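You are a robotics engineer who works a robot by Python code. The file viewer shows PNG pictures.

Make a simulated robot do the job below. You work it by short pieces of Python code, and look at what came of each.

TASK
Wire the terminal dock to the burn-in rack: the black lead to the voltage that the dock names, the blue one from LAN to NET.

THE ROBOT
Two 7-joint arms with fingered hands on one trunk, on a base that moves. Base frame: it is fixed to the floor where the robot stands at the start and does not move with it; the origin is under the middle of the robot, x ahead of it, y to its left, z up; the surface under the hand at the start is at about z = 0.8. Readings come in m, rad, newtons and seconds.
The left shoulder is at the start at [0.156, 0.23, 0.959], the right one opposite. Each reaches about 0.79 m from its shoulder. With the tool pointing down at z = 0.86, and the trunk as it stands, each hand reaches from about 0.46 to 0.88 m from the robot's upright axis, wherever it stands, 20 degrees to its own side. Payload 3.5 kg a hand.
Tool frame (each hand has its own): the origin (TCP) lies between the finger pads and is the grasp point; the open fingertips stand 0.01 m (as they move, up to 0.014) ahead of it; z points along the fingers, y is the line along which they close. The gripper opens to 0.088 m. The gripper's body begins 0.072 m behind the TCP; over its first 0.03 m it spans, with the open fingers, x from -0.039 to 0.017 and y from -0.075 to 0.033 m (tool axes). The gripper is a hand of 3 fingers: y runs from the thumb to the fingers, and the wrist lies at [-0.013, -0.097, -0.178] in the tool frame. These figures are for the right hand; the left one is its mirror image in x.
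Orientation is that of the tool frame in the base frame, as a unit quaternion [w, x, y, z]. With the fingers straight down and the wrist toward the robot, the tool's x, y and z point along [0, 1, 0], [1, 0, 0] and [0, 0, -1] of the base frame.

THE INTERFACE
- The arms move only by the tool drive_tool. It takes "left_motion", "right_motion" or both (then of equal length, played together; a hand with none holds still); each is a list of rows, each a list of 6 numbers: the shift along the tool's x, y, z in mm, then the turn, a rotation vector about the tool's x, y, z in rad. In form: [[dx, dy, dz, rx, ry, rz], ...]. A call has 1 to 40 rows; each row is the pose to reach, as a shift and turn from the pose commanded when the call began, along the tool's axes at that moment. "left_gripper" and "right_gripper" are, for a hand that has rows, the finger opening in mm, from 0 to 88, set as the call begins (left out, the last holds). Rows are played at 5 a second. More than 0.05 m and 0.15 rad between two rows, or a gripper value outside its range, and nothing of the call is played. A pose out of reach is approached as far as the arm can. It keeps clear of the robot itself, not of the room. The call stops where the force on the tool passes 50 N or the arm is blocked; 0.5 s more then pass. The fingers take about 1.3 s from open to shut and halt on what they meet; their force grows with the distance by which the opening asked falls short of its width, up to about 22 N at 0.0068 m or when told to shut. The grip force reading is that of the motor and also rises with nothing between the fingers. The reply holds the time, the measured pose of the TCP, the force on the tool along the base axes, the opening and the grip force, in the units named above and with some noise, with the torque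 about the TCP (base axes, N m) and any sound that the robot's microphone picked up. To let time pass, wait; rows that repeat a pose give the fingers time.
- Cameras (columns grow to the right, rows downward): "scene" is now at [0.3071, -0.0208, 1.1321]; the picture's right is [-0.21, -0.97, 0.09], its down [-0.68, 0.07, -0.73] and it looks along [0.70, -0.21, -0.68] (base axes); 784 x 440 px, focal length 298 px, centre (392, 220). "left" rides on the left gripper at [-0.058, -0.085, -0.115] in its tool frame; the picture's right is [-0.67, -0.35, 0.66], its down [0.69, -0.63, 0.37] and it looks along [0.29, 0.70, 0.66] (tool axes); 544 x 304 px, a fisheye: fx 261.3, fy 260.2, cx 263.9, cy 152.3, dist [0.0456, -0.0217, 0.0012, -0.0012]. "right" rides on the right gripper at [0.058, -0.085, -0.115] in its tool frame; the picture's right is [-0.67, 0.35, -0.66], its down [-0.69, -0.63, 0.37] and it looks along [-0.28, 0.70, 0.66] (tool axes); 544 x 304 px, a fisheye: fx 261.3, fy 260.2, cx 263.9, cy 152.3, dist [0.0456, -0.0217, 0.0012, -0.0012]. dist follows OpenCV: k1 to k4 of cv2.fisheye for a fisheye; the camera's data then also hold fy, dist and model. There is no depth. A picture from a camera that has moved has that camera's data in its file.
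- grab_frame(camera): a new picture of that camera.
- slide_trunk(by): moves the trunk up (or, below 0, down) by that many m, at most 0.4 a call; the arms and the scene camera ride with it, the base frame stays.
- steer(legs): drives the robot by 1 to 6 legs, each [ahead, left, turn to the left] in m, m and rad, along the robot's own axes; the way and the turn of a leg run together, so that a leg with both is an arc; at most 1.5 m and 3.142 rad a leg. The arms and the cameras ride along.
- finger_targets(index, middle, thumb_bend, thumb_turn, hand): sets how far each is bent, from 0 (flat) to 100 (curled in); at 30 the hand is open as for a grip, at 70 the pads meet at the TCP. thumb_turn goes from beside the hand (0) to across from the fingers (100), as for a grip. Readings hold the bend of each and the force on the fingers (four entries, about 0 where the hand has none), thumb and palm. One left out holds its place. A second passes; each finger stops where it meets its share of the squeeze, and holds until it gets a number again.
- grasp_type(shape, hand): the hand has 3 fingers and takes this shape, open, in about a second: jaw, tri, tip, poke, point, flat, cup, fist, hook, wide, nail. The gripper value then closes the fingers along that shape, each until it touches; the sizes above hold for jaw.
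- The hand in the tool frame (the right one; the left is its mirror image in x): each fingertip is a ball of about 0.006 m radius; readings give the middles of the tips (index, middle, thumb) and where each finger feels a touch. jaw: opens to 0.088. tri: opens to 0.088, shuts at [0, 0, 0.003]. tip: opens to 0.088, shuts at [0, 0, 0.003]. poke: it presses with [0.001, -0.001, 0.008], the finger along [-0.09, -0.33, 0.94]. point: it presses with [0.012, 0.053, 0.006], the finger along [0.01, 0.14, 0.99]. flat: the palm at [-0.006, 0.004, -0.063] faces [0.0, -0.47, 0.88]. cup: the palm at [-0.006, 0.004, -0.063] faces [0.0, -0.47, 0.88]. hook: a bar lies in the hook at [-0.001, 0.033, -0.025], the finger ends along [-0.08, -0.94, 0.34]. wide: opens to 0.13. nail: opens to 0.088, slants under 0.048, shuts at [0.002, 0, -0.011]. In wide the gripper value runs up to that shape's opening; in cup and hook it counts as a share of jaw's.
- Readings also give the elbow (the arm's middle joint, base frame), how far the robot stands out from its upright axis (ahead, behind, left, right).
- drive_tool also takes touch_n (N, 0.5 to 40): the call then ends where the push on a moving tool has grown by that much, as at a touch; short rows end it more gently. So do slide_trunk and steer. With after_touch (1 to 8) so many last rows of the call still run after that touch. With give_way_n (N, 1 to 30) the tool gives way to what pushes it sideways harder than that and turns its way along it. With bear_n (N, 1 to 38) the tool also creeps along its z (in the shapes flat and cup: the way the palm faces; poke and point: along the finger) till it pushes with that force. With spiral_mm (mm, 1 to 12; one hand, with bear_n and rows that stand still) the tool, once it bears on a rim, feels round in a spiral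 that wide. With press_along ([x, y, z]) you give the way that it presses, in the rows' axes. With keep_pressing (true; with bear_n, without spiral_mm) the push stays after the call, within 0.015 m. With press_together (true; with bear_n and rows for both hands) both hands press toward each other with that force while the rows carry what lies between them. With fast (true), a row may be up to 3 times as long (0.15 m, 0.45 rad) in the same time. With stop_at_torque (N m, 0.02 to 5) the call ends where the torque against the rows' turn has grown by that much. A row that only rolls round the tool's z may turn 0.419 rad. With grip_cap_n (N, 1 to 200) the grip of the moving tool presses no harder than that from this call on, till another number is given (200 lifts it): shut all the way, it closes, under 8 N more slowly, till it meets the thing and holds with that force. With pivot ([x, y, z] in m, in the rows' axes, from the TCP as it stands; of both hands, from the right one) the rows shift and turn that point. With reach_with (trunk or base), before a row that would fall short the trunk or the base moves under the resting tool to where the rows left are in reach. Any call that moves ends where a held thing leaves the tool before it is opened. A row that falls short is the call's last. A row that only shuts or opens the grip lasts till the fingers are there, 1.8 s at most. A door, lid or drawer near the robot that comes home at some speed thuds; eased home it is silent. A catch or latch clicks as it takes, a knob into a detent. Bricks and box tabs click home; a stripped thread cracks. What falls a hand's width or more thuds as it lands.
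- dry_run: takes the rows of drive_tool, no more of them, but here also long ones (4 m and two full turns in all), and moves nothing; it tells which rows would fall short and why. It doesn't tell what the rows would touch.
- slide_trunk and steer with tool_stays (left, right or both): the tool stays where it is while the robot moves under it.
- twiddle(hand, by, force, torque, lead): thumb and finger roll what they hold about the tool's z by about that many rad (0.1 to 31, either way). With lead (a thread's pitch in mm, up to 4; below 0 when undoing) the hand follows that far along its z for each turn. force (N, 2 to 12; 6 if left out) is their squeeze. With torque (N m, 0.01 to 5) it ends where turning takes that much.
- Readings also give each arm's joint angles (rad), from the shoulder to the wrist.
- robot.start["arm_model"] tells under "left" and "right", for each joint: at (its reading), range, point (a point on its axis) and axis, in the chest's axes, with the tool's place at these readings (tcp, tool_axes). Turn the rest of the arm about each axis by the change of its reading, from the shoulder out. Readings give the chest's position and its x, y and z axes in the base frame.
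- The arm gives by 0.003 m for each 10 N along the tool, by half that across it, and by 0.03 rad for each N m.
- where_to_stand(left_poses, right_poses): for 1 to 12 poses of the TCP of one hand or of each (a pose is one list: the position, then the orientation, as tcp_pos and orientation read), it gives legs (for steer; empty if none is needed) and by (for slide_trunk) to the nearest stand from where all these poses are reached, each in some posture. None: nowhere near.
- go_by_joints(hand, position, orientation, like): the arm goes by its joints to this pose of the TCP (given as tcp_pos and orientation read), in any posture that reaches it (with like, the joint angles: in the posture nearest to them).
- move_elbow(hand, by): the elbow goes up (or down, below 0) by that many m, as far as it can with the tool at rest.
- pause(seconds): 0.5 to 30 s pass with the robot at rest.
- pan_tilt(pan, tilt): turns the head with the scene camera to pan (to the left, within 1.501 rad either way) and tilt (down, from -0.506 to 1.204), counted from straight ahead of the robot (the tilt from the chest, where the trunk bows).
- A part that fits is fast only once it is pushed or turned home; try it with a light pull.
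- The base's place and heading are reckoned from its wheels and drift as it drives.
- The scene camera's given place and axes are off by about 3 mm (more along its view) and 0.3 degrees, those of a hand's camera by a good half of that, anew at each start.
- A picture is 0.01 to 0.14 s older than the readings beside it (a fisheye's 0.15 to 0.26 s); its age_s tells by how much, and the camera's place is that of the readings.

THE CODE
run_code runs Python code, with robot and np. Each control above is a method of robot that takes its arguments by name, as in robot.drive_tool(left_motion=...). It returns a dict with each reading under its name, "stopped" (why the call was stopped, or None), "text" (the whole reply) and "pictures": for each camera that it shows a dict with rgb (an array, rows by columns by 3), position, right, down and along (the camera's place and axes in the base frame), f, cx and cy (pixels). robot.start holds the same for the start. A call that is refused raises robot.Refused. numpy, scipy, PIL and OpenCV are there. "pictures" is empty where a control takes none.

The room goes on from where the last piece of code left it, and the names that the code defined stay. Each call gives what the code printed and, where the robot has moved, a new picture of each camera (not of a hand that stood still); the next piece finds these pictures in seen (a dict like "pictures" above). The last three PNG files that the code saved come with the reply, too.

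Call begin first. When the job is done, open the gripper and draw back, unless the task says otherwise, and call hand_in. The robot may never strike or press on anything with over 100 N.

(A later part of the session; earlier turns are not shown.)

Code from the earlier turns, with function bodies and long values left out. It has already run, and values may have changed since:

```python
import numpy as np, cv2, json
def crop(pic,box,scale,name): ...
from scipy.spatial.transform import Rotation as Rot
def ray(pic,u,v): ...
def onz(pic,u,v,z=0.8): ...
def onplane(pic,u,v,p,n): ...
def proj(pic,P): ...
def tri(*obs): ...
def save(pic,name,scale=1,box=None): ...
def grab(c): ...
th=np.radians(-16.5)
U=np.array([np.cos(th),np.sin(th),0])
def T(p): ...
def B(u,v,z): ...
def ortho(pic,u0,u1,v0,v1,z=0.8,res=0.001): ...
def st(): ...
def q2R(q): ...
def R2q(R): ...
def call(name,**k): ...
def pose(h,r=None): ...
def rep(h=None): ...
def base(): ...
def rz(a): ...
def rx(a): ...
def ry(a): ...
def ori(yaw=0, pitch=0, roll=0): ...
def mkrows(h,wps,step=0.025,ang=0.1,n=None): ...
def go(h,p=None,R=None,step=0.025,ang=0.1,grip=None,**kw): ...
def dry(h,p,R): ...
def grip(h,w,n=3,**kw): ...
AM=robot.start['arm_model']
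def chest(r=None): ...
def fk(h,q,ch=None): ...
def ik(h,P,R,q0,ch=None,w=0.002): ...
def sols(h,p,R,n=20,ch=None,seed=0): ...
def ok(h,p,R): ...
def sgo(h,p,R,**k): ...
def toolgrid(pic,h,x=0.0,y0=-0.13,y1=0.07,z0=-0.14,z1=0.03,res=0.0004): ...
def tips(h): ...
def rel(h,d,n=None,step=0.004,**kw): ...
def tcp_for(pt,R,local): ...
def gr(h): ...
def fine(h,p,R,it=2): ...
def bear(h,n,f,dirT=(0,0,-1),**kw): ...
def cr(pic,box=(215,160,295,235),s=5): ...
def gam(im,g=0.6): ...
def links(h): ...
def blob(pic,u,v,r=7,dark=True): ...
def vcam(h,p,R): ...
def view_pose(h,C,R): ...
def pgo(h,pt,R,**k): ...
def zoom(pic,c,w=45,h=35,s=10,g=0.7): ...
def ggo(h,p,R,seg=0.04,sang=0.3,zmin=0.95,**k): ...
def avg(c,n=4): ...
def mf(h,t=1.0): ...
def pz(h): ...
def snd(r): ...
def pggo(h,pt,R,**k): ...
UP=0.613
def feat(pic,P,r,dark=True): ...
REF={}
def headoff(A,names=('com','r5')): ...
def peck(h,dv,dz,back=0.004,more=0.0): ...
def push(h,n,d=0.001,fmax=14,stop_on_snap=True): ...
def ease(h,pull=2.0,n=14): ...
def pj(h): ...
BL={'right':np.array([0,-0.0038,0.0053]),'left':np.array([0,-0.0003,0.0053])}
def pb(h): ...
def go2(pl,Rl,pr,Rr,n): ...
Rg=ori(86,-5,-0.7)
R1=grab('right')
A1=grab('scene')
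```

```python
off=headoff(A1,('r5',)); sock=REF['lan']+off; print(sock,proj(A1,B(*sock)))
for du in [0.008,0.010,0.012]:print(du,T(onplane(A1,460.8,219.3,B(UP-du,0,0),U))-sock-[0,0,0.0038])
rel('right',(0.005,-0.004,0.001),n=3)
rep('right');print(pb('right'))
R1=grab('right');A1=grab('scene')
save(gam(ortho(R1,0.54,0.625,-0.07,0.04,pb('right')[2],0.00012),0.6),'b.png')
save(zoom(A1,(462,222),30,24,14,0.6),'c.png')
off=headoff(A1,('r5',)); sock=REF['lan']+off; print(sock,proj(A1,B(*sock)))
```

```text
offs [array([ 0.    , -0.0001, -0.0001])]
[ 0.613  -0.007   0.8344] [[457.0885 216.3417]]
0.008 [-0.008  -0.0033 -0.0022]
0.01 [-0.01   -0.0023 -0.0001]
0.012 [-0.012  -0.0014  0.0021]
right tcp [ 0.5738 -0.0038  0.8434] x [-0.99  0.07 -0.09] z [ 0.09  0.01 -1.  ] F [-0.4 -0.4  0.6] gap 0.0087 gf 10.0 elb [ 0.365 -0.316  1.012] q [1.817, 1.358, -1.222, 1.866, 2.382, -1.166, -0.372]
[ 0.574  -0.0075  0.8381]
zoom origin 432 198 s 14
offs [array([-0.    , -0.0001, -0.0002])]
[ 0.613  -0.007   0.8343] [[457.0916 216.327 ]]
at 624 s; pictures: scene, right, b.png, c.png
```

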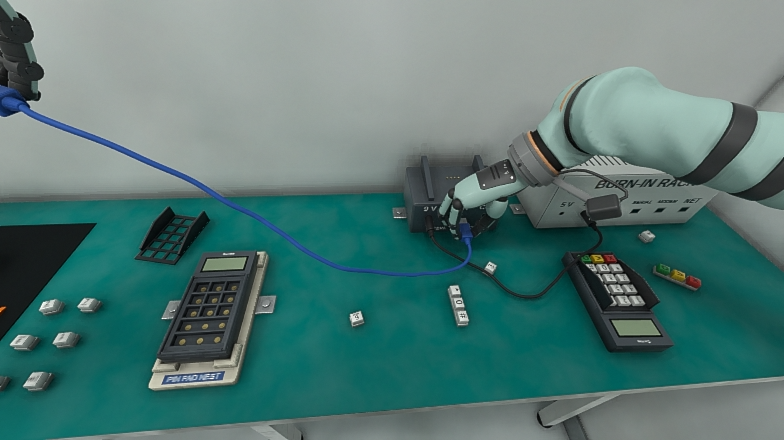

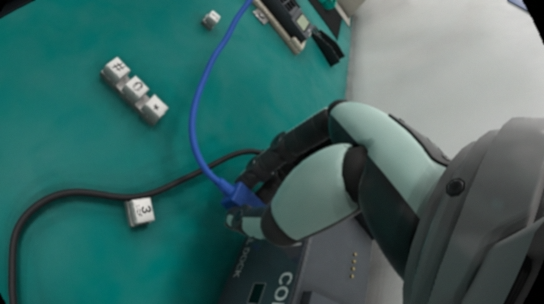

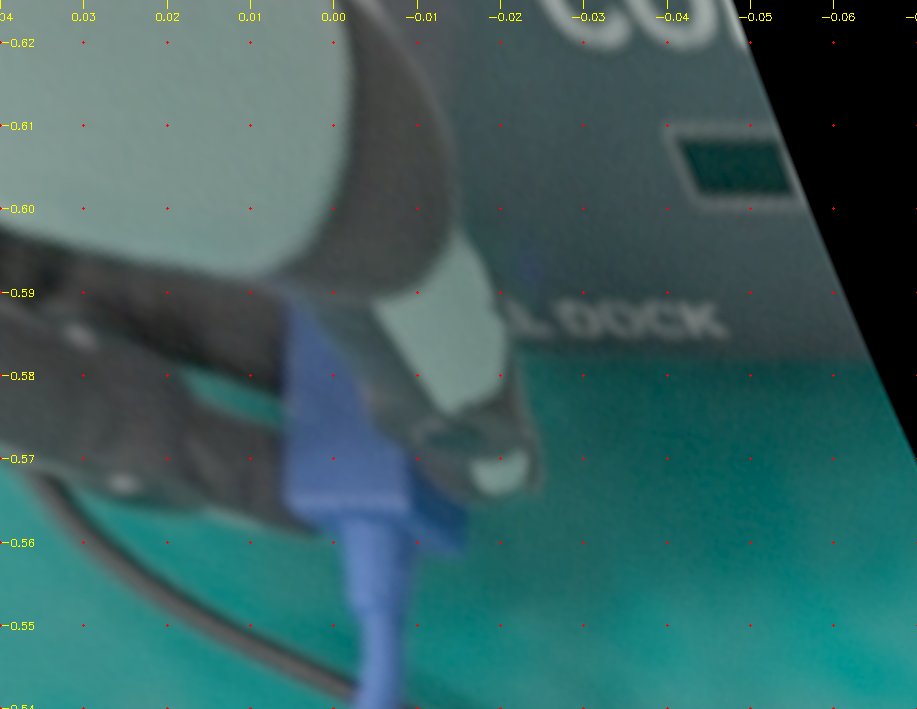

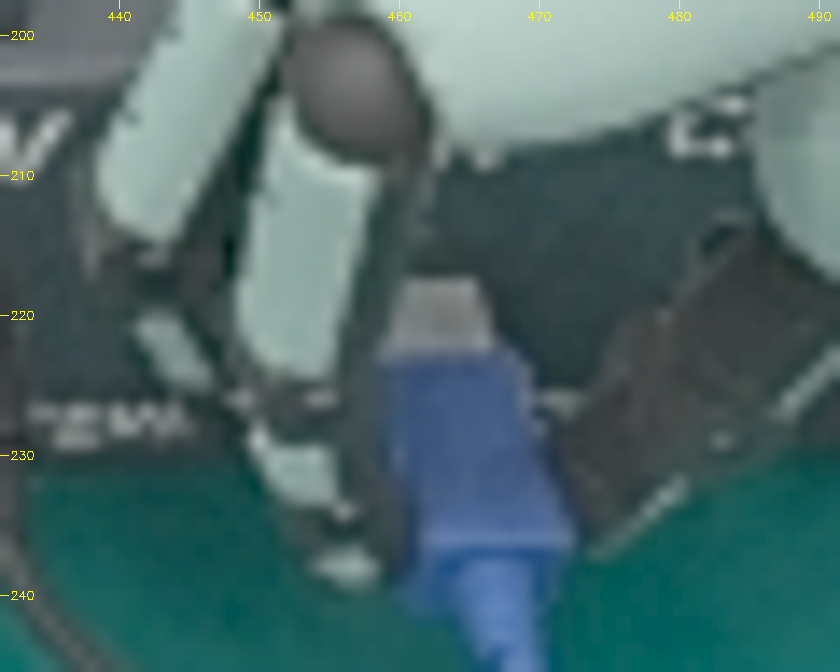

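```python
def shifted(pic,px,P):
    o,d=ray(pic,*px); e=P-o; e=e-d*np.dot(e,d); q=dict(pic); q['position']=o+e; print('shift',T(e)); return q
zp=pb('right')[2]
def opx(pic,u,v,z): return tuple(proj(pic,B(u,v,z))[0])
Rs=shifted(R1,opx(R1,0.6051,-0.0485,zp),B(*(REF['com']+off)))
cl,e1=tri((Rs,*opx(R1,0.565,0.0059,zp)),(A1,461.2,236.3))
cr_,e2=tri((Rs,*opx(R1,0.565,-0.0092,zp)),(A1,472.3,236.0))
print(T(cl),e1,T(cr_),e2)
c=T((cl+cr_)/2); print('rear top centre - socket',c-sock)
print('shoulder top right',T(onplane(A1,467.8,222.6,B(c[0]+0.025,0,0),U))-sock)
print('tip top right',T(onplane(A1,465.4,217.4,B(c[0]+0.037,0,0),U))-sock)
```

```text
shift [ 0.003  -0.0044  0.0013]
[ 0.567  -0.0001  0.8416] [0.3, 0.3] [ 0.5664 -0.0155  0.8422] [0.0, 0.0]
rear top centre - socket [-0.0463 -0.0008  0.0076]
shoulder top right [-0.0213 -0.0089  0.0082]
tip top right [-0.0093 -0.0089  0.0067]
at 624 s; pictures: none, as the robot has not moved
```

```python
rel('right',(0.005,0.0013,-0.0027),n=3)
F0=mf('right');print(pb('right'))
r=rel('right',(0.008,0,0),step=0.0007,touch_n=3);snd(r)
print('F',mf('right')-F0);print(pb('right'));gr('right')
R1=grab('right');A1=grab('scene')
save(gam(ortho(R1,0.54,0.625,-0.07,0.04,pb('right')[2],0.00012),0.6),'b.png')
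save(zoom(A1,(462,222),30,24,14,0.6),'c.png')
off=headoff(A1,('r5',)); sock=REF['lan']+off; print(sock,proj(A1,B(*sock)))
```

```text
[ 0.5793 -0.0052  0.8364]
STOPPED drive_tool stopped in row 10 (right hand): the force on the tool changed by as much as was asked; the commanded pose now lies on the row's line, as far along as the tool got
F [-0.62  1.34  0.05]
[ 0.5851 -0.0053  0.8352]
right gap 0.0087 ff [6.8, 3.8, 0.1, 0.0, 9.4, 0.1] tips [[0.0063, 0.0072, 0.0041], [-0.0091, 0.0091, 0.0029], [-0.0002, -0.0155, 0.0022]] touch [[0.0059, 0.0043, 0.0031], [-0.0099, 0.0049, 0.0035], [-0.0003, -0.0111, 0.003]]
zoom origin 432 198 s 14
offs [array([ 0.    , -0.0001, -0.0001])]
[ 0.613  -0.007   0.8344] [[457.1839 216.3292]]
at 630 s; pictures: scene, right, b.png, c.png
```

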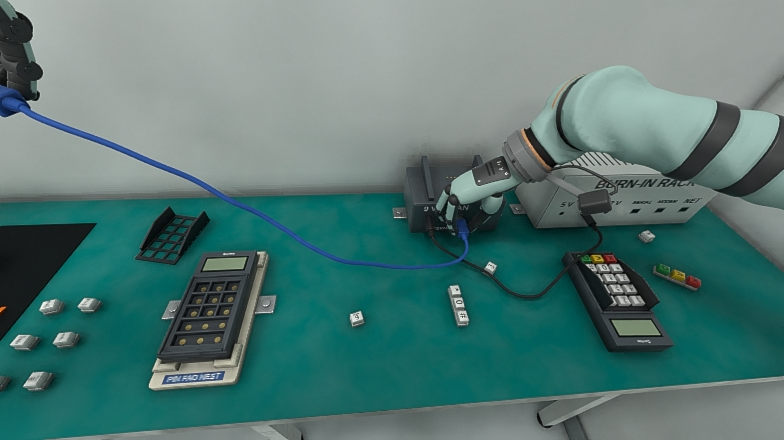

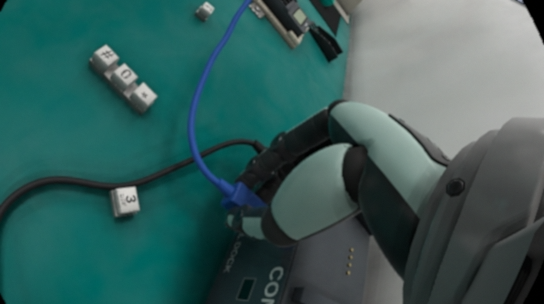

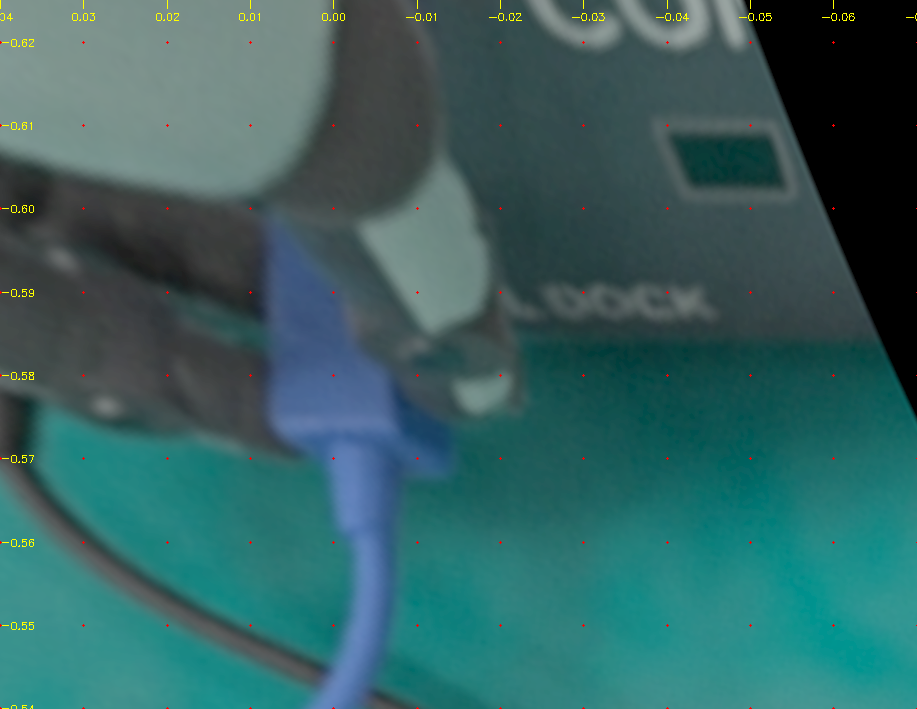

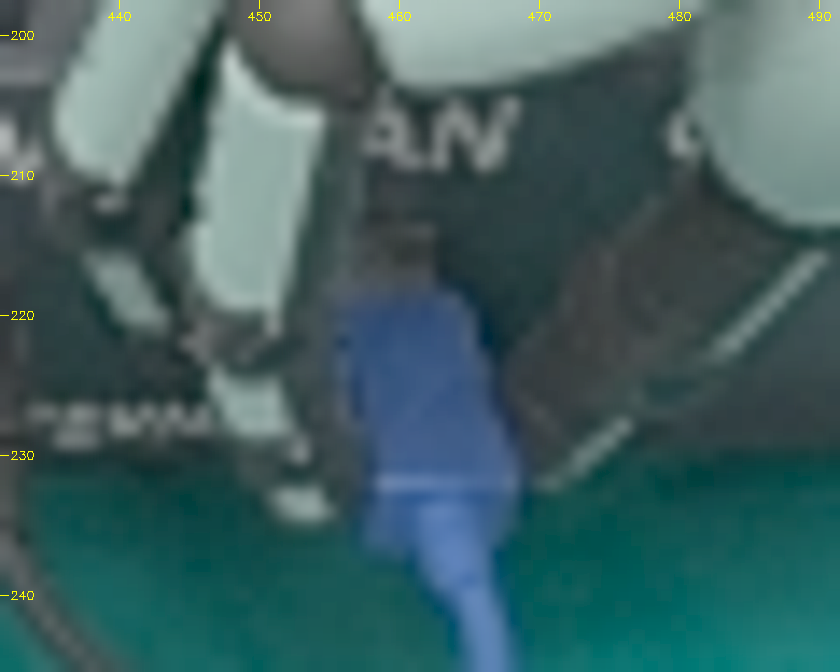

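```python
rel('right',(0,0.0008,0),n=1)
grip('right',0,4,grip_cap_n=18);gr('right')
def push2(h,n,d=0.001,fmax=14,k=0.0003,stop_on_snap=True):
    F=mf(h,0.6)-F0
    for i in range(n):
        lat=np.clip(F[1:]*k,-0.0006,0.0006)*(np.abs(F[1:])>0.7)
        r=rel(h,(d,lat[0],lat[1]),n=2);snd(r); heard='heard' in r['text']
        F=mf(h,0.6)-F0; snd(st()); heard|='heard' in st()['text']
        print(i,pb(h),F,st()[h+'_finger forces'])
        if F[0]<-fmax or (heard and stop_on_snap): break
push2('right',7,fmax=9)
R1=grab('right');A1=grab('scene')
save(gam(ortho(R1,0.54,0.625,-0.07,0.04,pb('right')[2],0.00012),0.6),'b.png')
save(zoom(A1,(462,222),30,24,14,0.6),'c.png')
```

```text
right gap 0.0075 ff [14.0, 5.7, 0.0, 0.1, 17.4, 0.1] tips [[0.003, 0.0066, 0.003], [-0.008, 0.0076, 0.0032], [0.0002, -0.0135, 0.0016]] touch [[0.0022, 0.0041, 0.0026], [-0.0076, 0.0046, 0.003], [-0.0001, -0.0113, 0.0011]]
0 [ 0.5839 -0.0039  0.8348] [-3.54  1.73 -0.33] [14.2, 5.6, 0.0, 0.0, 17.7, 0.1]
1 [ 0.5848 -0.0035  0.8354] [-4.76  1.93 -0.17] [13.9, 5.5, 0.0, 0.0, 18.4, 0.0]
2 [ 0.5857 -0.0042  0.8354] [-2.95  0.16 -0.44] [13.4, 5.2, 0.0, 0.0, 18.4, 0.0]
3 [ 0.5861 -0.0044  0.835 ] [-5.42  0.01  0.15] [12.7, 5.6, 0.0, 0.0, 18.7, 0.0]
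4 [ 0.5876 -0.0048  0.8357] [-6.65  0.19 -0.29] [12.7, 5.4, 0.1, 0.0, 18.7, 0.1]
5 [ 0.5897 -0.0041  0.837 ] [-6.57 -1.74  0.52] [8.9, 6.6, 0.1, 0.0, 17.4, 0.0]
6 [ 0.5897 -0.004   0.8368] [-7.56 -0.59  0.75] [10.7, 6.2, 0.0, 0.0, 18.0, 0.0]
zoom origin 432 198 s 14
at 641 s; pictures: scene, right, b.png, c.png
```

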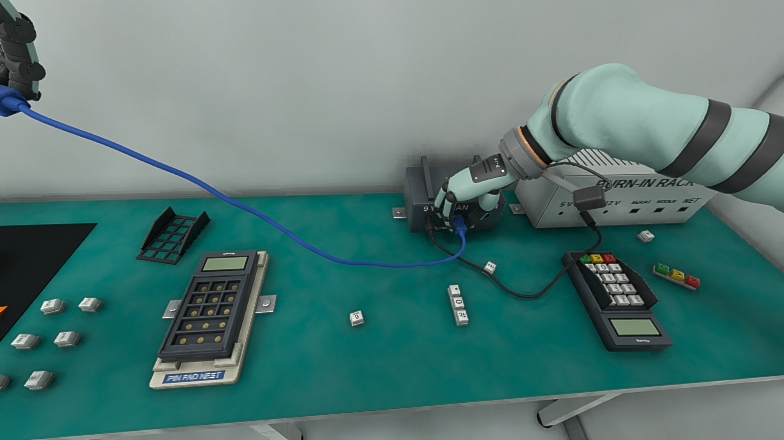

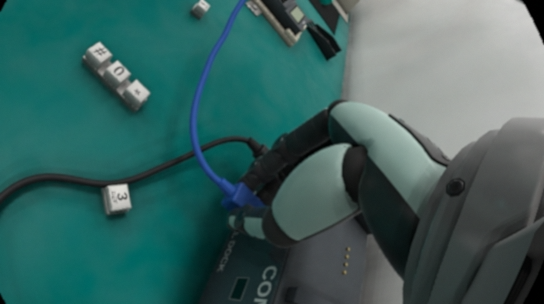

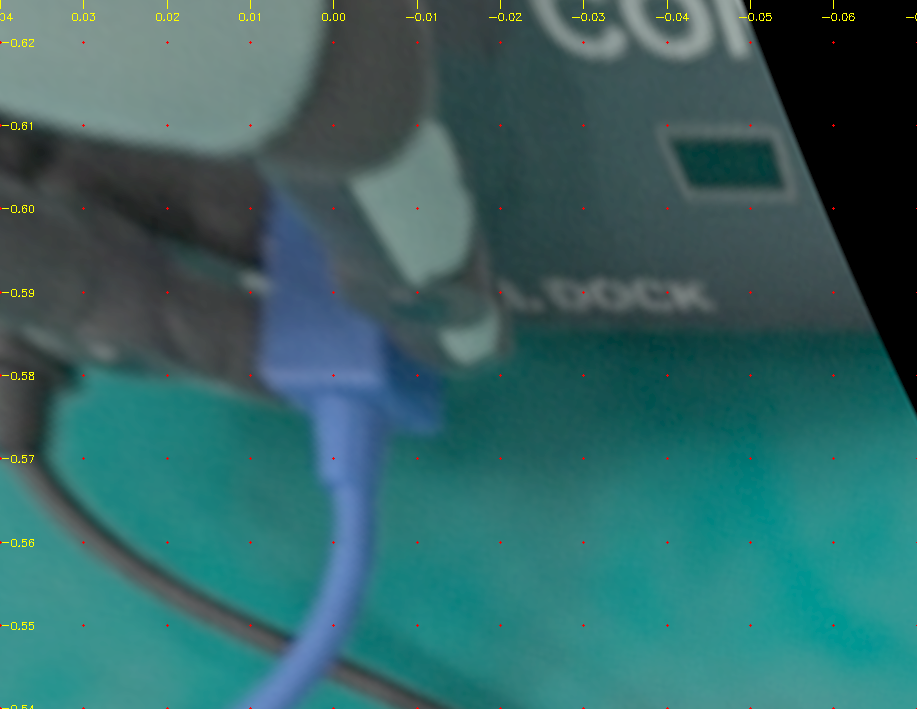

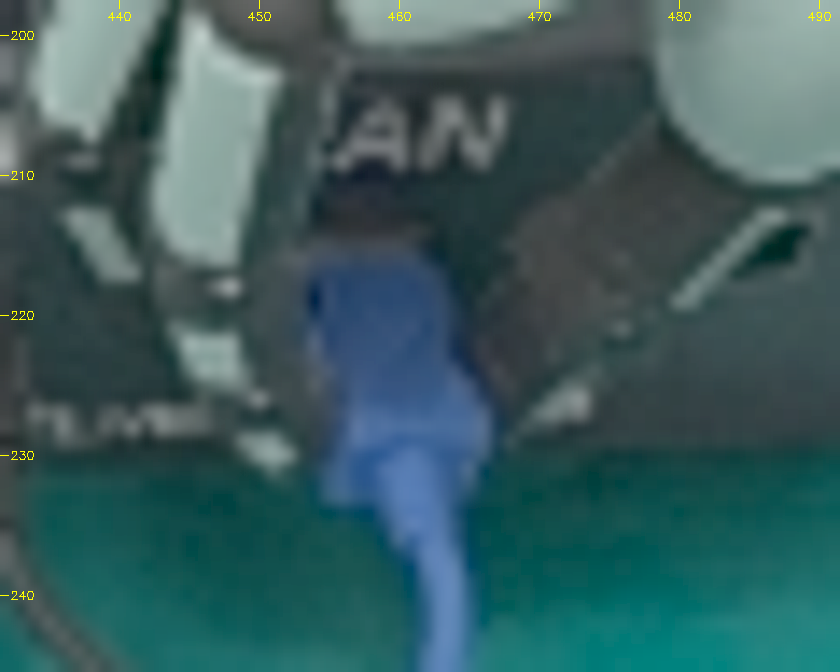

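```python
push2('right',12,fmax=19)
gr('right')
R1=grab('right');A1=grab('scene')
save(gam(ortho(R1,0.54,0.625,-0.07,0.04,pb('right')[2],0.00012),0.6),'b.png')
save(zoom(A1,(462,222),30,24,14,0.6),'c.png')
```

```text
0 [ 0.5897 -0.0041  0.837 ] [-7.63 -0.25 -0.01] [10.8, 6.4, 0.0, 0.1, 18.1, 0.0]
1 [ 0.591  -0.003   0.8364] [-10.08  -0.83   0.5 ] [11.0, 5.9, 0.0, 0.0, 18.0, 0.1]
2 [ 0.59   -0.0037  0.8352] [-11.8   -0.31   0.06] [11.1, 5.6, 0.1, 0.0, 18.0, 0.1]
3 [ 0.5903 -0.004   0.835 ] [-12.67   1.01   0.16] [11.6, 6.5, 0.0, 0.0, 17.7, 0.0]
4 [ 0.5926 -0.0044  0.837 ] [-12.12   0.16  -0.79] [11.4, 8.5, 0.0, 0.0, 17.8, 0.0]
  >> heard: snap
5 [ 0.5931 -0.0044  0.8367] [-13.82  -0.29   0.42] [11.3, 10.4, 0.0, 0.1, 18.1, 0.1]
right gap 0.0068 ff [11.3, 10.4, 0.0, 0.1, 18.1, 0.1] tips [[0.0061, 0.0072, 0.0027], [-0.0103, 0.0063, 0.0031], [-0.0013, -0.0142, 0.0017]] touch [[0.004, 0.0037, 0.0034], [-0.0101, 0.0035, 0.003], [-0.001, -0.0106, 0.0018]]
zoom origin 432 198 s 14
at 650 s; pictures: scene, right, b.png, c.png
```

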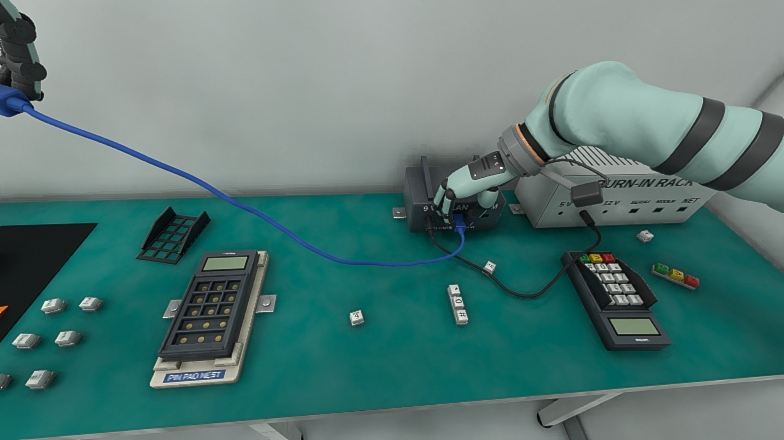

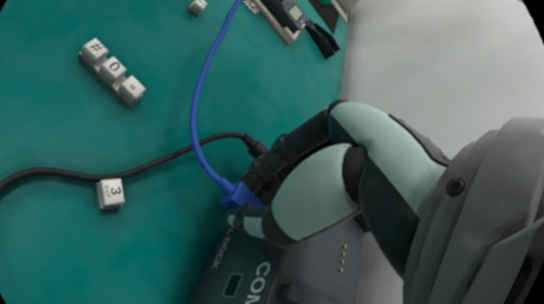

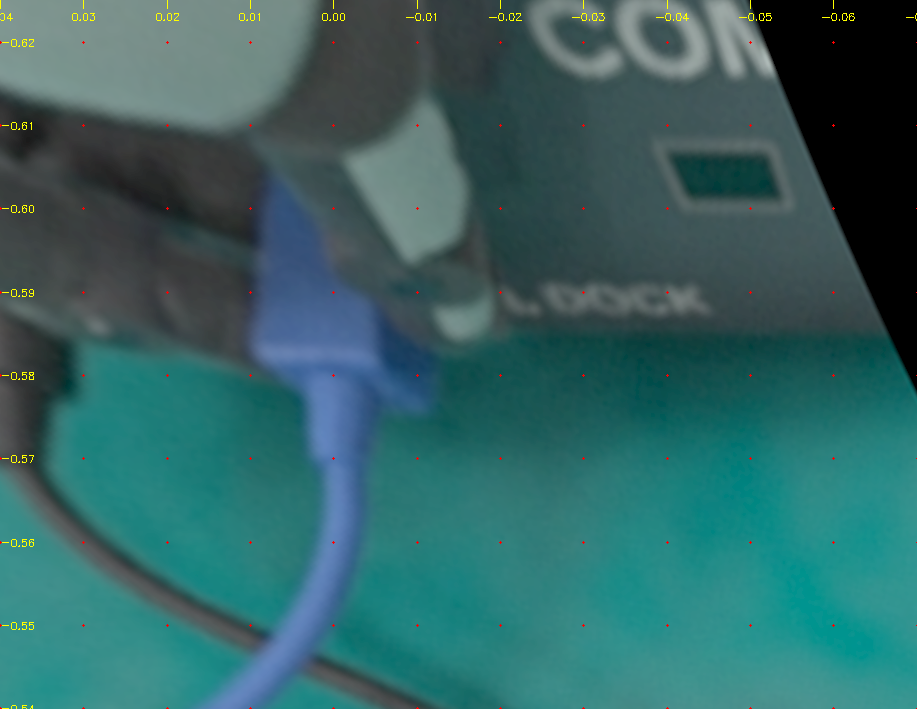

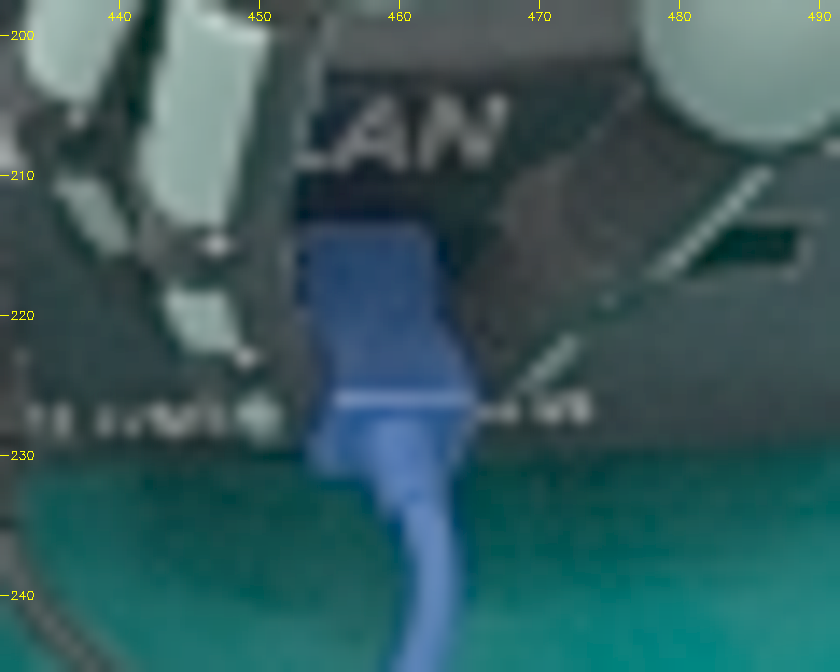

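```python
import inspect
print(F0)
rep('right'); rep('left'); print(base())
```

```text
[ 0.07 -0.13 -0.09]
right tcp [ 0.5929 -0.0006  0.842 ] x [-0.99  0.07 -0.09] z [ 0.09  0.01 -1.  ] F [-13.8  -1.1  -1.1] gap 0.0068 gf 18.1 elb [ 0.379 -0.304  1.007] q [1.813, 1.295, -1.218, 1.763, 2.398, -1.203, -0.403]
left tcp [0.5003 0.3498 1.0702] x [0.42 0.91 0.08] z [ 0.06  0.06 -1.  ] F [-0.4  0.5 -0.6] gap 0.0099 gf 10.2 elb [0.274 0.614 1.12 ] q [2.613, 1.609, -1.372, 2.019, 2.398, -1.749, 1.131]
base [0.0102 0.1391] 0.1 out [0.622, 0.262, 0.539, 0.512] trunk [-0.064, 0.391]
None
at 650 s; pictures: none, as the robot has not moved
```

```python
push2('right',2,d=0.0008,fmax=17)
print('ease'); 
for i in range(14):
    r=rel('right',(-0.0009,0,0),n=2);snd(r)
    F=mf('right',0.6)-F0; snd(st()); print(i,pb('right'),F)
    if F[0]>2.0: break
rel('right',(0.0008,0,0),n=1); print(mf('right'))
```

```text
0 [ 0.5935 -0.0036  0.8371] [-15.75  -0.68   0.48] [11.2, 12.7, 0.1, 0.0, 18.3, 0.0]
1 [ 0.5953 -0.0036  0.8358] [-16.85  -2.     2.13] [10.8, 14.9, 0.1, 0.0, 19.4, 0.0]
ease
0 [ 0.5952 -0.0037  0.8357] [-13.82  -0.66   2.24]
1 [ 0.5949 -0.0038  0.8359] [-11.36  -0.48   1.16]
2 [ 0.5941 -0.0036  0.8354] [-8.32 -0.99  0.93]
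3 [ 0.594  -0.004   0.8357] [-3.28 -1.54 -0.39]
4 [ 0.5942 -0.0038  0.8354] [-1.21 -1.98  1.61]
5 [ 0.5945 -0.0056  0.8352] [ 2.45 -1.24  1.62]
[-0.02 -0.29 -0.64]
at 662 s; pictures: scene
```

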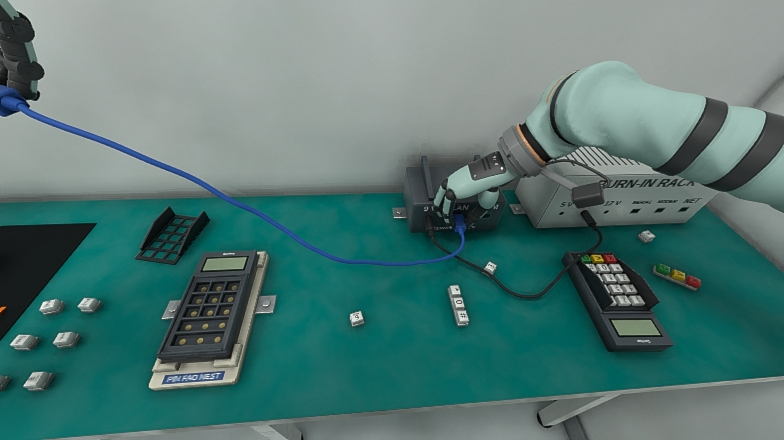

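```python
r=grip('right',26,n=4,grip_cap_n=200); snd(r); rep('right'); print(st()['right_finger forces'])
r=rel('right',(-0.004,0,0.012),step=0.003,touch_n=4); snd(r); rep('right')
r=rel('right',(-0.012,0,0.035),step=0.006,touch_n=4); snd(r); rep('right')
a=avg('right',3); save(a,'r.png',2)
```

```text
right tcp [0.5933 0.     0.841 ] x [-0.99  0.07 -0.09] z [ 0.09  0.01 -1.  ] F [-4.9  0.8  1.3] gap 0.0276 gf 0.0 elb [ 0.377 -0.307  1.009] q [1.81, 1.299, -1.213, 1.77, 2.393, -1.199, -0.403]
[0.1, 4.1, 0.0, 0.0, 0.0, 0.0]
right tcp [ 0.5897 -0.0004  0.8528] x [-0.99  0.07 -0.09] z [ 0.09  0.01 -1.  ] F [0.5 0.2 1. ] gap 0.0262 gf 0.1 elb [ 0.378 -0.305  1.014] q [1.833, 1.312, -1.206, 1.782, 2.409, -1.22, -0.374]
right tcp [ 0.578  -0.0009  0.8889] x [-0.99  0.07 -0.09] z [ 0.09  0.01 -1.  ] F [-0.2 -0.1 -0.8] gap 0.0262 gf 0.1 elb [ 0.369 -0.308  1.029] q [1.897, 1.344, -1.182, 1.806, 2.47, -1.288, -0.305]
at 668 s; pictures: scene, right, r.png
```

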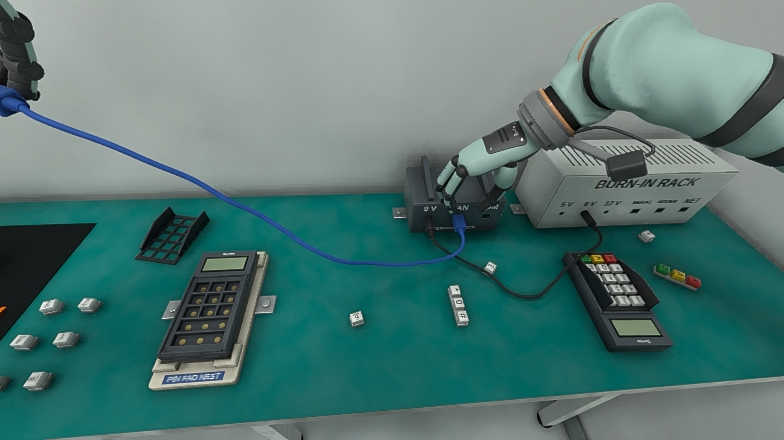

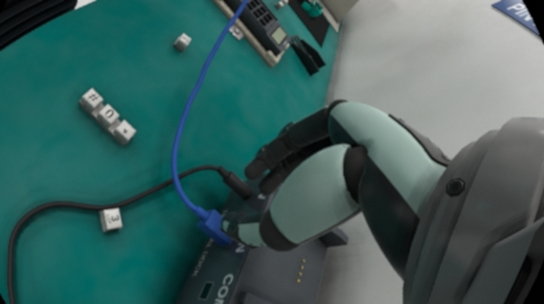

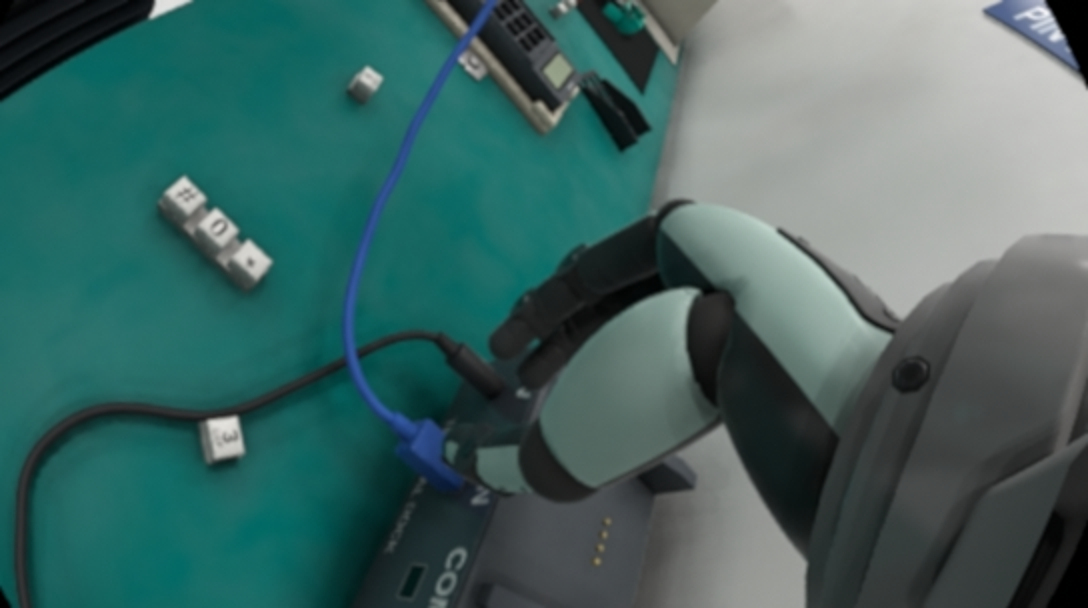

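```python
print(st().keys())
print(st()['text'])
```

```text
dict_keys(['stopped', 'text', 'time', 'left_tcp_pos', 'left_orientation', 'left_ft_force', 'left_moment', 'left_finger_gap', 'left_finger_force', 'left_shape', 'left_bend', 'left_finger forces', 'left_fingertips', 'left_touch', 'left_joint angles', 'left_elbow', 'right_tcp_pos', 'right_orientation', 'right_ft_force', 'right_moment', 'right_finger_gap', 'right_finger_force', 'right_shape', 'right_bend', 'right_finger forces', 'right_fingertips', 'right_joint angles', 'right_elbow', "right joints allow a turn about the tool's z of", 'trunk travel left (down, up)', 'robot x, y, heading', 'stands out', 'chest position', 'chest axes', 'head pan, tilt', 'stops so far', 'pictures'])
time: 667.7
left_tcp_pos: [0.5812, 0.1924, 1.0697]
left_orientation: [-0.002, 0.911, 0.411, 0.043]
left_ft_force: [0.3, -0.1, 0.4]
left_moment: [0.01, 0.0, 0.03]
left_finger_gap: 0.0111
left_finger_force: 10.1
left_shape: jaw
left_bend: [66.0, 66.0, 66.0, 100.0]
left_finger forces: [4.9, 4.5, 0.1, 0.1, 9.3, 0.0]
left_fingertips: [[-0.0053, 0.0121, 0.0033], [0.0105, 0.011, 0.0029], [0.0009, -0.0113, 0.0036]]
left_touch: [[-0.005, 0.0081, 0.0037], [0.0089, 0.0068, 0.003], [0.0012, -0.0064, 0.0023]]
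left_joint angles: [2.615, 1.611, -1.37, 2.023, 2.402, -1.751, 1.134]
left_elbow: [0.433, 0.5107, 1.1215]
right_tcp_pos: [0.554, -0.165, 0.8889]
right_orientation: [0.045, 0.179, 0.983, -0.001]
right_ft_force: [-0.2, 0.0, -0.8]
right_moment: [0.03, -0.02, 0.0]
right_finger_gap: 0.0262
right_finger_force: 0.1
right_shape: jaw
right_bend: [58.0, 58.0, 57.0, 100.0]
right_finger forces: [0.1, 0.0, 0.0, 0.1, 0.0, 0.0]
right_fingertips: [[0.005, 0.0191, 0.003], [-0.0092, 0.0182, 0.004], [0.0004, -0.0193, 0.0015]]
right_joint angles: [1.897, 1.344, -1.182, 1.806, 2.47, -1.288, -0.305]
right_elbow: [0.2662, -0.3996, 1.0294]
right joints allow a turn about the tool's z of: [2.967, -0.698]
trunk travel left (down, up): [-0.064, 0.391]
robot x, y, heading: [0.0493, 0.1305, -0.286]
stands out: [0.605, 0.262, 0.539, 0.516]
chest position: [0.1416, 0.1037, 0.9655]
chest axes: [[0.8822, -0.2587, -0.3934], [0.2814, 0.9596, -0.0001], [0.3776, -0.1106, 0.9194]]
head pan, tilt: [-0.099, 0.398]
stops so far: 2
at 668 s; pictures: none, as the robot has not moved
```

```python
ggo('right',(0.54,-0.01,0.97),ori(80,-5,0)); rep('right')
ggo('right',(0.46,-0.03,1.02),ori(50,-10,0)); rep('right'); base(); links('right')
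```

```text
right tcp [ 0.5393 -0.0102  0.9692] x [-0.98  0.17 -0.08] z [ 0.08 -0.02 -1.  ] F [ 0.   1.  -0.4] gap 0.0262 gf 0.1 elb [ 0.338 -0.318  1.071] q [2.114, 1.449, -1.19, 1.874, 2.587, -1.429, -0.044]
right tcp [ 0.46   -0.0309  1.021 ] x [-0.75  0.63 -0.18] z [ 0.14 -0.11 -0.98] F [0.1 1.1 0.4] gap 0.0262 gf 0.1 elb [ 0.279 -0.343  1.099] q [2.407, 1.648, -1.178, 2.229, 2.419, -1.555, 0.777]
base [0.0102 0.1391] 0.1 out [0.533, 0.262, 0.539, 0.545] trunk [-0.064, 0.391]
right links [[np.float64(0.28), np.float64(-0.34), np.float64(1.1)], [np.float64(0.32), np.float64(-0.27), np.float64(1.14)], [np.float64(0.38), np.float64(-0.09), np.float64(1.2)]] out [0.533, 0.262, 0.539, 0.545]
at 674 s; pictures: scene, right
```

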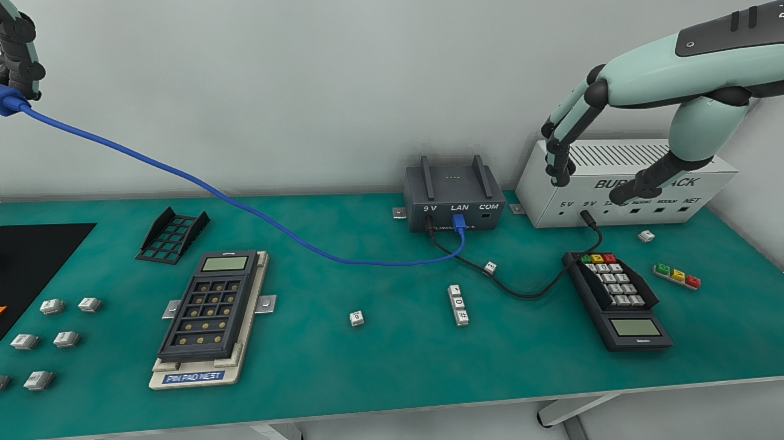

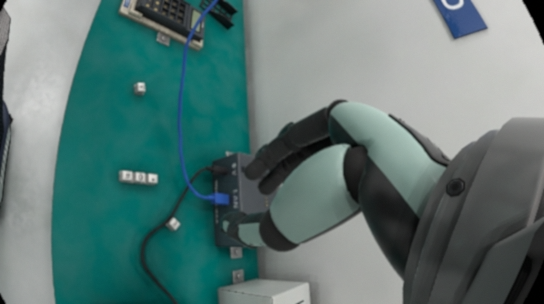

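```python
np.set_printoptions(precision=3,suppress=True,linewidth=160)
for k in ['at','range','point','axis','tcp']: print(k,np.array(AM['right'][k]).round(3).tolist())
c,A=chest(); print(T(c),A)
for h in ['left','right']:
    print(h,[T(p).round(3).tolist() for p in fk(h,st()[h+'_joint angles'])[2]])
Rn=ori(-87.5,5,-1.5)
def quat(R): 
    q=Rot.from_matrix(R).as_quat(); return [float(q[3]),float(q[0]),float(q[1]),float(q[2])]
ps=[list(map(float,B(*p)))+quat(Rn) for p in [(0.60,-0.38,0.84),(0.56,-0.38,0.84),(0.56,-0.38,0.95)]]
r=robot.where_to_stand(left_poses=ps); print(r['text'])
```

```text
at [2.636, 1.368, -1.321, 1.788, -2.147, 2.097, -2.85]
range [[-1.152, 2.967], [-0.401, 2.566], [-2.566, 2.566], [0.035, 2.513], [-2.862, 2.862], [-2.862, 2.862], [-3.002, 3.002]]
point [[0.035, -0.173, -0.0], [0.045, -0.23, 0.036], [0.066, -0.294, 0.095], [0.12, -0.424, 0.255], [0.14, -0.363, 0.326], [0.167, -0.2, 0.429], [0.215, -0.2, 0.403]]
axis [[-0.001, -0.955, 0.295], [0.877, -0.143, -0.459], [0.23, -0.713, 0.663], [-0.954, -0.031, 0.298], [0.138, 0.838, 0.528], [0.325, 0.83, -0.454], [0.883, -0.0, -0.47]]
tcp [0.33, -0.188, 0.309]
[0.106 0.14  0.963] [[ 0.882 -0.259 -0.393]
 [ 0.281  0.96   0.   ]
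 [ 0.377 -0.111  0.919]]
left [[0.138, 0.313, 0.949], [0.161, 0.369, 0.978], [0.189, 0.447, 1.015], [0.271, 0.613, 1.119], [0.324, 0.552, 1.172], [0.402, 0.391, 1.246], [0.435, 0.379, 1.203]]
right [[0.139, -0.033, 0.949], [0.164, -0.091, 0.975], [0.192, -0.17, 1.006], [0.276, -0.343, 1.099], [0.321, -0.271, 1.144], [0.378, -0.094, 1.2], [0.405, -0.073, 1.157]]
legs: [[0.075, -0.375, 0.0]]
by: 0.0
at 674 s; pictures: scene
```

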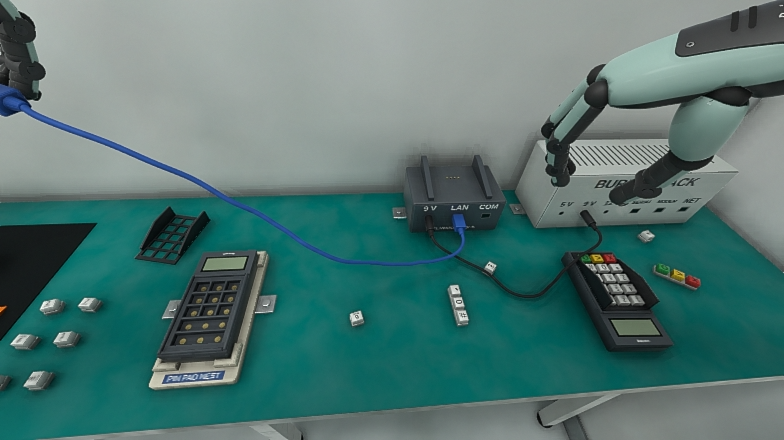

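```python
c0,A0=chest(); x,y,hd=st()['robot x, y, heading']
def Rz(a): return Rot.from_rotvec([0,0,a]).as_matrix()
cl=Rz(-hd)@(c0-np.array([x,y,0])); Al=(Rz(-hd)@A0.T).T
def chat(u,v,hdeg,dz=0):
    h_=th+np.radians(hdeg); return B(u,v,dz)+Rz(h_)@cl,(Rz(h_)@Al.T).T
rg=np.array(AM['left']['range']); ql=np.array(st()['left_joint angles'])
for (u,v,hh) in [(0.01,0.0,-20),(0.01,0.0,-35),(0.03,0.0,-45),(0.01,-0.05,-20),(0.01,-0.05,-35),(0.05,-0.05,-30),(0.01,-0.1,-20),(0.01,-0.1,-35),(0.05,-0.1,0),(0.05,-0.1,-15)]:
    ch=chat(u,v,hh); out=[]
    for p in [(0.602,-0.38,0.84),(0.55,-0.38,0.95)]:
        q,e=ik('left',B(*p),Rn,np.array([2.0,1.2,-1.2,1.3,2.4,-1.2,-0.3]),ch,w=0.0005)
        pts=fk('left',q,ch)[2]
        print((u,v,hh),q.round(2),'e',round(e,4),'elb',T(pts[3]).round(2),'w',T(pts[5]).round(2),'Rsh',T(ch[0]+ch[1].T@np.array([0.045,-0.23,0.036])).round(2))
```

```text
(0.01, 0.0, -20) [ 2.14  0.25 -1.42  0.68  2.19 -1.08 -0.08] e 0.0 elb [ 0.47 -0.02  1.01] w [ 0.59 -0.28  1.02] Rsh [ 0.07 -0.27  0.98]
(0.01, 0.0, -20) [ 2.35  0.32 -1.41  0.82  2.28 -1.23  0.15] e 0.0 elb [ 0.46 -0.01  1.07] w [ 0.54 -0.28  1.13] Rsh [ 0.07 -0.27  0.98]
(0.01, 0.0, -35) [ 2.05  0.83 -1.46  1.3   1.96 -1.    0.27] e 0.0 elb [0.55 0.01 1.02] w [ 0.59 -0.28  1.02] Rsh [ 0.   -0.28  0.98]
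(0.01, 0.0, -35) [ 2.28  0.85 -1.46  1.36  2.12 -1.18  0.43] e 0.0 elb [0.53 0.01 1.09] w [ 0.54 -0.28  1.13] Rsh [ 0.   -0.28  0.98]
(0.03, 0.0, -45) [ 1.95  1.16 -1.39  1.63  1.82 -1.04  0.48] e 0.0 elb [0.6  0.01 1.02] w [ 0.59 -0.28  1.02] Rsh [-0.03 -0.27  0.98]
(0.03, 0.0, -45) [ 2.23  1.16 -1.42  1.66  2.03 -1.24  0.64] e 0.0 elb [0.58 0.   1.08] w [ 0.54 -0.28  1.13] Rsh [-0.03 -0.27  0.98]
(0.01, -0.05, -20) [ 2.11  0.49 -1.45  1.06  2.1  -1.01  0.07] e 0.0 elb [ 0.51 -0.    1.02] w [ 0.59 -0.28  1.02] Rsh [ 0.07 -0.32  0.98]
(0.01, -0.05, -20) [ 2.33  0.54 -1.43  1.16  2.23 -1.17  0.26] e 0.0 elb [0.49 0.   1.09] w [ 0.54 -0.28  1.13] Rsh [ 0.07 -0.32  0.98]
(0.01, -0.05, -35) [ 2.    1.   -1.42  1.52  1.91 -1.01  0.33] e 0.0 elb [0.56 0.01 1.02] w [ 0.59 -0.28  1.02] Rsh [ 0.   -0.33  0.98]
(0.01, -0.05, -35) [ 2.26  1.02 -1.42  1.58  2.09 -1.19  0.49] e 0.0 elb [0.55 0.01 1.09] w [ 0.54 -0.28  1.13] Rsh [ 0.   -0.33  0.98]
(0.05, -0.05, -30) [ 2.05  0.85 -1.42  1.54  1.84 -1.01  0.45] e 0.0 elb [0.59 0.01 1.02] w [ 0.59 -0.28  1.02] Rsh [ 0.07 -0.32  0.98]
(0.05, -0.05, -30) [ 2.32  0.86 -1.44  1.58  2.07 -1.16  0.57] e 0.0 elb [0.57 0.01 1.1 ] w [ 0.54 -0.28  1.13] Rsh [ 0.07 -0.32  0.98]
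(0.01, -0.1, -20) [ 2.08  0.68 -1.44  1.32  2.03 -1.    0.14] e 0.0 elb [0.53 0.   1.02] w [ 0.59 -0.28  1.02] Rsh [ 0.07 -0.37  0.98]
(0.01, -0.1, -20) [ 2.31  0.73 -1.42  1.4   2.19 -1.15  0.32] e 0.0 elb [0.51 0.   1.09] w [ 0.54 -0.28  1.13] Rsh [ 0.07 -0.37  0.98]
(0.01, -0.1, -35) [ 1.95  1.16 -1.38  1.7   1.89 -1.01  0.34] e 0.0 elb [0.57 0.01 1.02] w [ 0.59 -0.28  1.02] Rsh [ 0.   -0.38  0.98]
(0.01, -0.1, -35) [ 2.22  1.18 -1.38  1.75  2.1  -1.21  0.52] e 0.0 elb [0.55 0.01 1.08] w [ 0.54 -0.28  1.13] Rsh [ 0.   -0.38  0.98]
(0.05, -0.1, 0) [ 2.22  0.02 -1.38  0.75  2.24 -1.08 -0.14] e 0.0 elb [ 0.46 -0.02  1.01] w [ 0.59 -0.28  1.02] Rsh [ 0.2  -0.33  0.98]
(0.05, -0.1, 0) [ 2.44  0.13 -1.35  0.91  2.35 -1.19  0.08] e 0.0 elb [ 0.45 -0.01  1.08] w [ 0.54 -0.28  1.13] Rsh [ 0.2  -0.33  0.98]
(0.05, -0.1, -15) [ 2.13  0.55 -1.45  1.34  1.99 -0.97  0.23] e 0.0 elb [0.55 0.   1.03] w [ 0.59 -0.28  1.02] Rsh [ 0.14 -0.36  0.98]
(0.05, -0.1, -15) [ 2.37  0.6  -1.43  1.41  2.18 -1.11  0.37] e 0.0 elb [0.52 0.01 1.1 ] w [ 0.54 -0.28  1.13] Rsh [ 0.14 -0.36  0.98]
at 674 s; pictures: none, as the robot has not moved
```

```python
qr=np.array(st()['right_joint angles']); print(qr)
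def show(h,q,ch=None):
    P,R,pts=fk(h,q,ch); print(np.round(q,2),'elb',T(pts[3]).round(2),'w',T(pts[5]).round(2),'tcp',T(P).round(2),'z',T(R[:,2]).round(2),'y',T(R[:,1]).round(2))
chF=chat(0.01,0.0,-28)
for q in [[0.6,0.3,-0.5,2.3,2.4,-0.3,0.5],[0.8,0.3,-0.4,2.3,2.4,-0.3,0.5],[1.0,0.3,-0.3,2.3,2.4,-0.5,0.5],[1.0,0.3,0.0,2.3,2.4,-0.5,0.5],[1.2,0.3,-0.3,2.3,2.4,-0.5,0.5],[1.4,0.3,-0.3,2.2,2.4,-0.5,0.5],[1.8,0.3,-0.3,2.0,2.4,-0.5,0.5]]:
    show('right',np.array(q)); show('right',np.array(q),chF); print()
```

```text
[ 2.407  1.648 -1.178  2.229  2.419 -1.555  0.777]
[ 0.6  0.3 -0.5  2.3  2.4 -0.3  0.5] elb [ 0.24 -0.16  0.66] w [0.39 0.03 0.83] tcp [0.4  0.15 0.99] z [-0.4   0.51  0.76] y [0.87 0.48 0.13]
[ 0.6  0.3 -0.5  2.3  2.4 -0.3  0.5] elb [ 0.07 -0.37  0.66] w [ 0.29 -0.28  0.83] tcp [ 0.37 -0.17  0.99] z [-0.11  0.64  0.76] y [0.99 0.01 0.13]

[ 0.8  0.3 -0.4  2.3  2.4 -0.3  0.5] elb [ 0.3  -0.14  0.69] w [0.41 0.02 0.89] tcp [0.4  0.14 1.05] z [-0.53  0.49  0.69] y [0.84 0.43 0.34]
[ 0.8  0.3 -0.4  2.3  2.4 -0.3  0.5] elb [ 0.13 -0.39  0.69] w [ 0.31 -0.29  0.89] tcp [ 0.36 -0.18  1.05] z [-0.24  0.68  0.69] y [ 0.94 -0.01  0.34]

[ 1.   0.3 -0.3  2.3  2.4 -0.5  0.5] elb [ 0.35 -0.13  0.72] w [0.43 0.02 0.96] tcp [0.35 0.14 1.1 ] z [-0.75  0.5   0.43] y [0.65 0.42 0.63]
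[ 1.   0.3 -0.3  2.3  2.4 -0.5  0.5] elb [ 0.18 -0.4   0.72] w [ 0.32 -0.3   0.96] tcp [ 0.31 -0.16  1.1 ] z [-0.43  0.79  0.43] y [0.77 0.07 0.63]

[ 1.   0.3  0.   2.3  2.4 -0.5  0.5] elb [ 0.35 -0.14  0.72] w [ 0.45 -0.05  0.98] tcp [0.39 0.06 1.15] z [-0.64  0.59  0.49] y [0.69 0.15 0.71]
[ 1.   0.3  0.   2.3  2.4 -0.5  0.5] elb [ 0.18 -0.41  0.72] w [ 0.3  -0.37  0.98] tcp [ 0.31 -0.25  1.15] z [-0.29  0.82  0.49] y [ 0.67 -0.19  0.71]

[ 1.2  0.3 -0.3  2.3  2.4 -0.5  0.5] elb [ 0.4  -0.11  0.76] w [0.42 0.03 1.01] tcp [0.31 0.14 1.14] z [-0.85  0.45  0.29] y [0.49 0.44 0.75]
[ 1.2  0.3 -0.3  2.3  2.4 -0.5  0.5] elb [ 0.23 -0.4   0.76] w [ 0.32 -0.29  1.01] tcp [ 0.28 -0.14  1.14] z [-0.53  0.79  0.29] y [0.64 0.16 0.75]

[ 1.4  0.3 -0.3  2.2  2.4 -0.5  0.5] elb [ 0.43 -0.09  0.82] w [0.42 0.05 1.06] tcp [0.3  0.16 1.18] z [-0.87  0.44  0.2 ] y [0.41 0.45 0.8 ]
[ 1.4  0.3 -0.3  2.2  2.4 -0.5  0.5] elb [ 0.27 -0.4   0.82] w [ 0.33 -0.27  1.06] tcp [ 0.28 -0.12  1.18] z [-0.56  0.8   0.2 ] y [0.57 0.2  0.8 ]

[ 1.8  0.3 -0.3  2.   2.4 -0.5  0.5] elb [ 0.46 -0.06  0.93] w [0.4  0.09 1.17] tcp [0.26 0.2  1.26] z [-0.9   0.44  0.  ] y [0.22 0.44 0.87]
[ 1.8  0.3 -0.3  2.   2.4 -0.5  0.5] elb [ 0.32 -0.39  0.93] w [ 0.33 -0.23  1.17] tcp [ 0.26 -0.06  1.26] z [-0.59  0.81  0.  ] y [0.41 0.29 0.87]
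at 674 s; pictures: none, as the robot has not moved
```

```python
call('pan_tilt',pan=-0.6,tilt=1.0); f1=grab('scene'); save(f1,'f1.png',1.3)
call('pan_tilt',pan=-1.3,tilt=0.9); f2=grab('scene'); save(f2,'f2.png',1.3)
o1=ortho(f1,-0.3,0.9,-0.7,0.5,z=0.0,res=0.002);o2=ortho(f2,-0.3,0.9,-0.7,0.5,z=0.0,res=0.002)
save(np.hstack([o1,o2]),'o.png')
call('pan_tilt',pan=-0.1,tilt=0.4)
```

```text
at 678 s; pictures: scene, f1.png, f2.png, o.png
```

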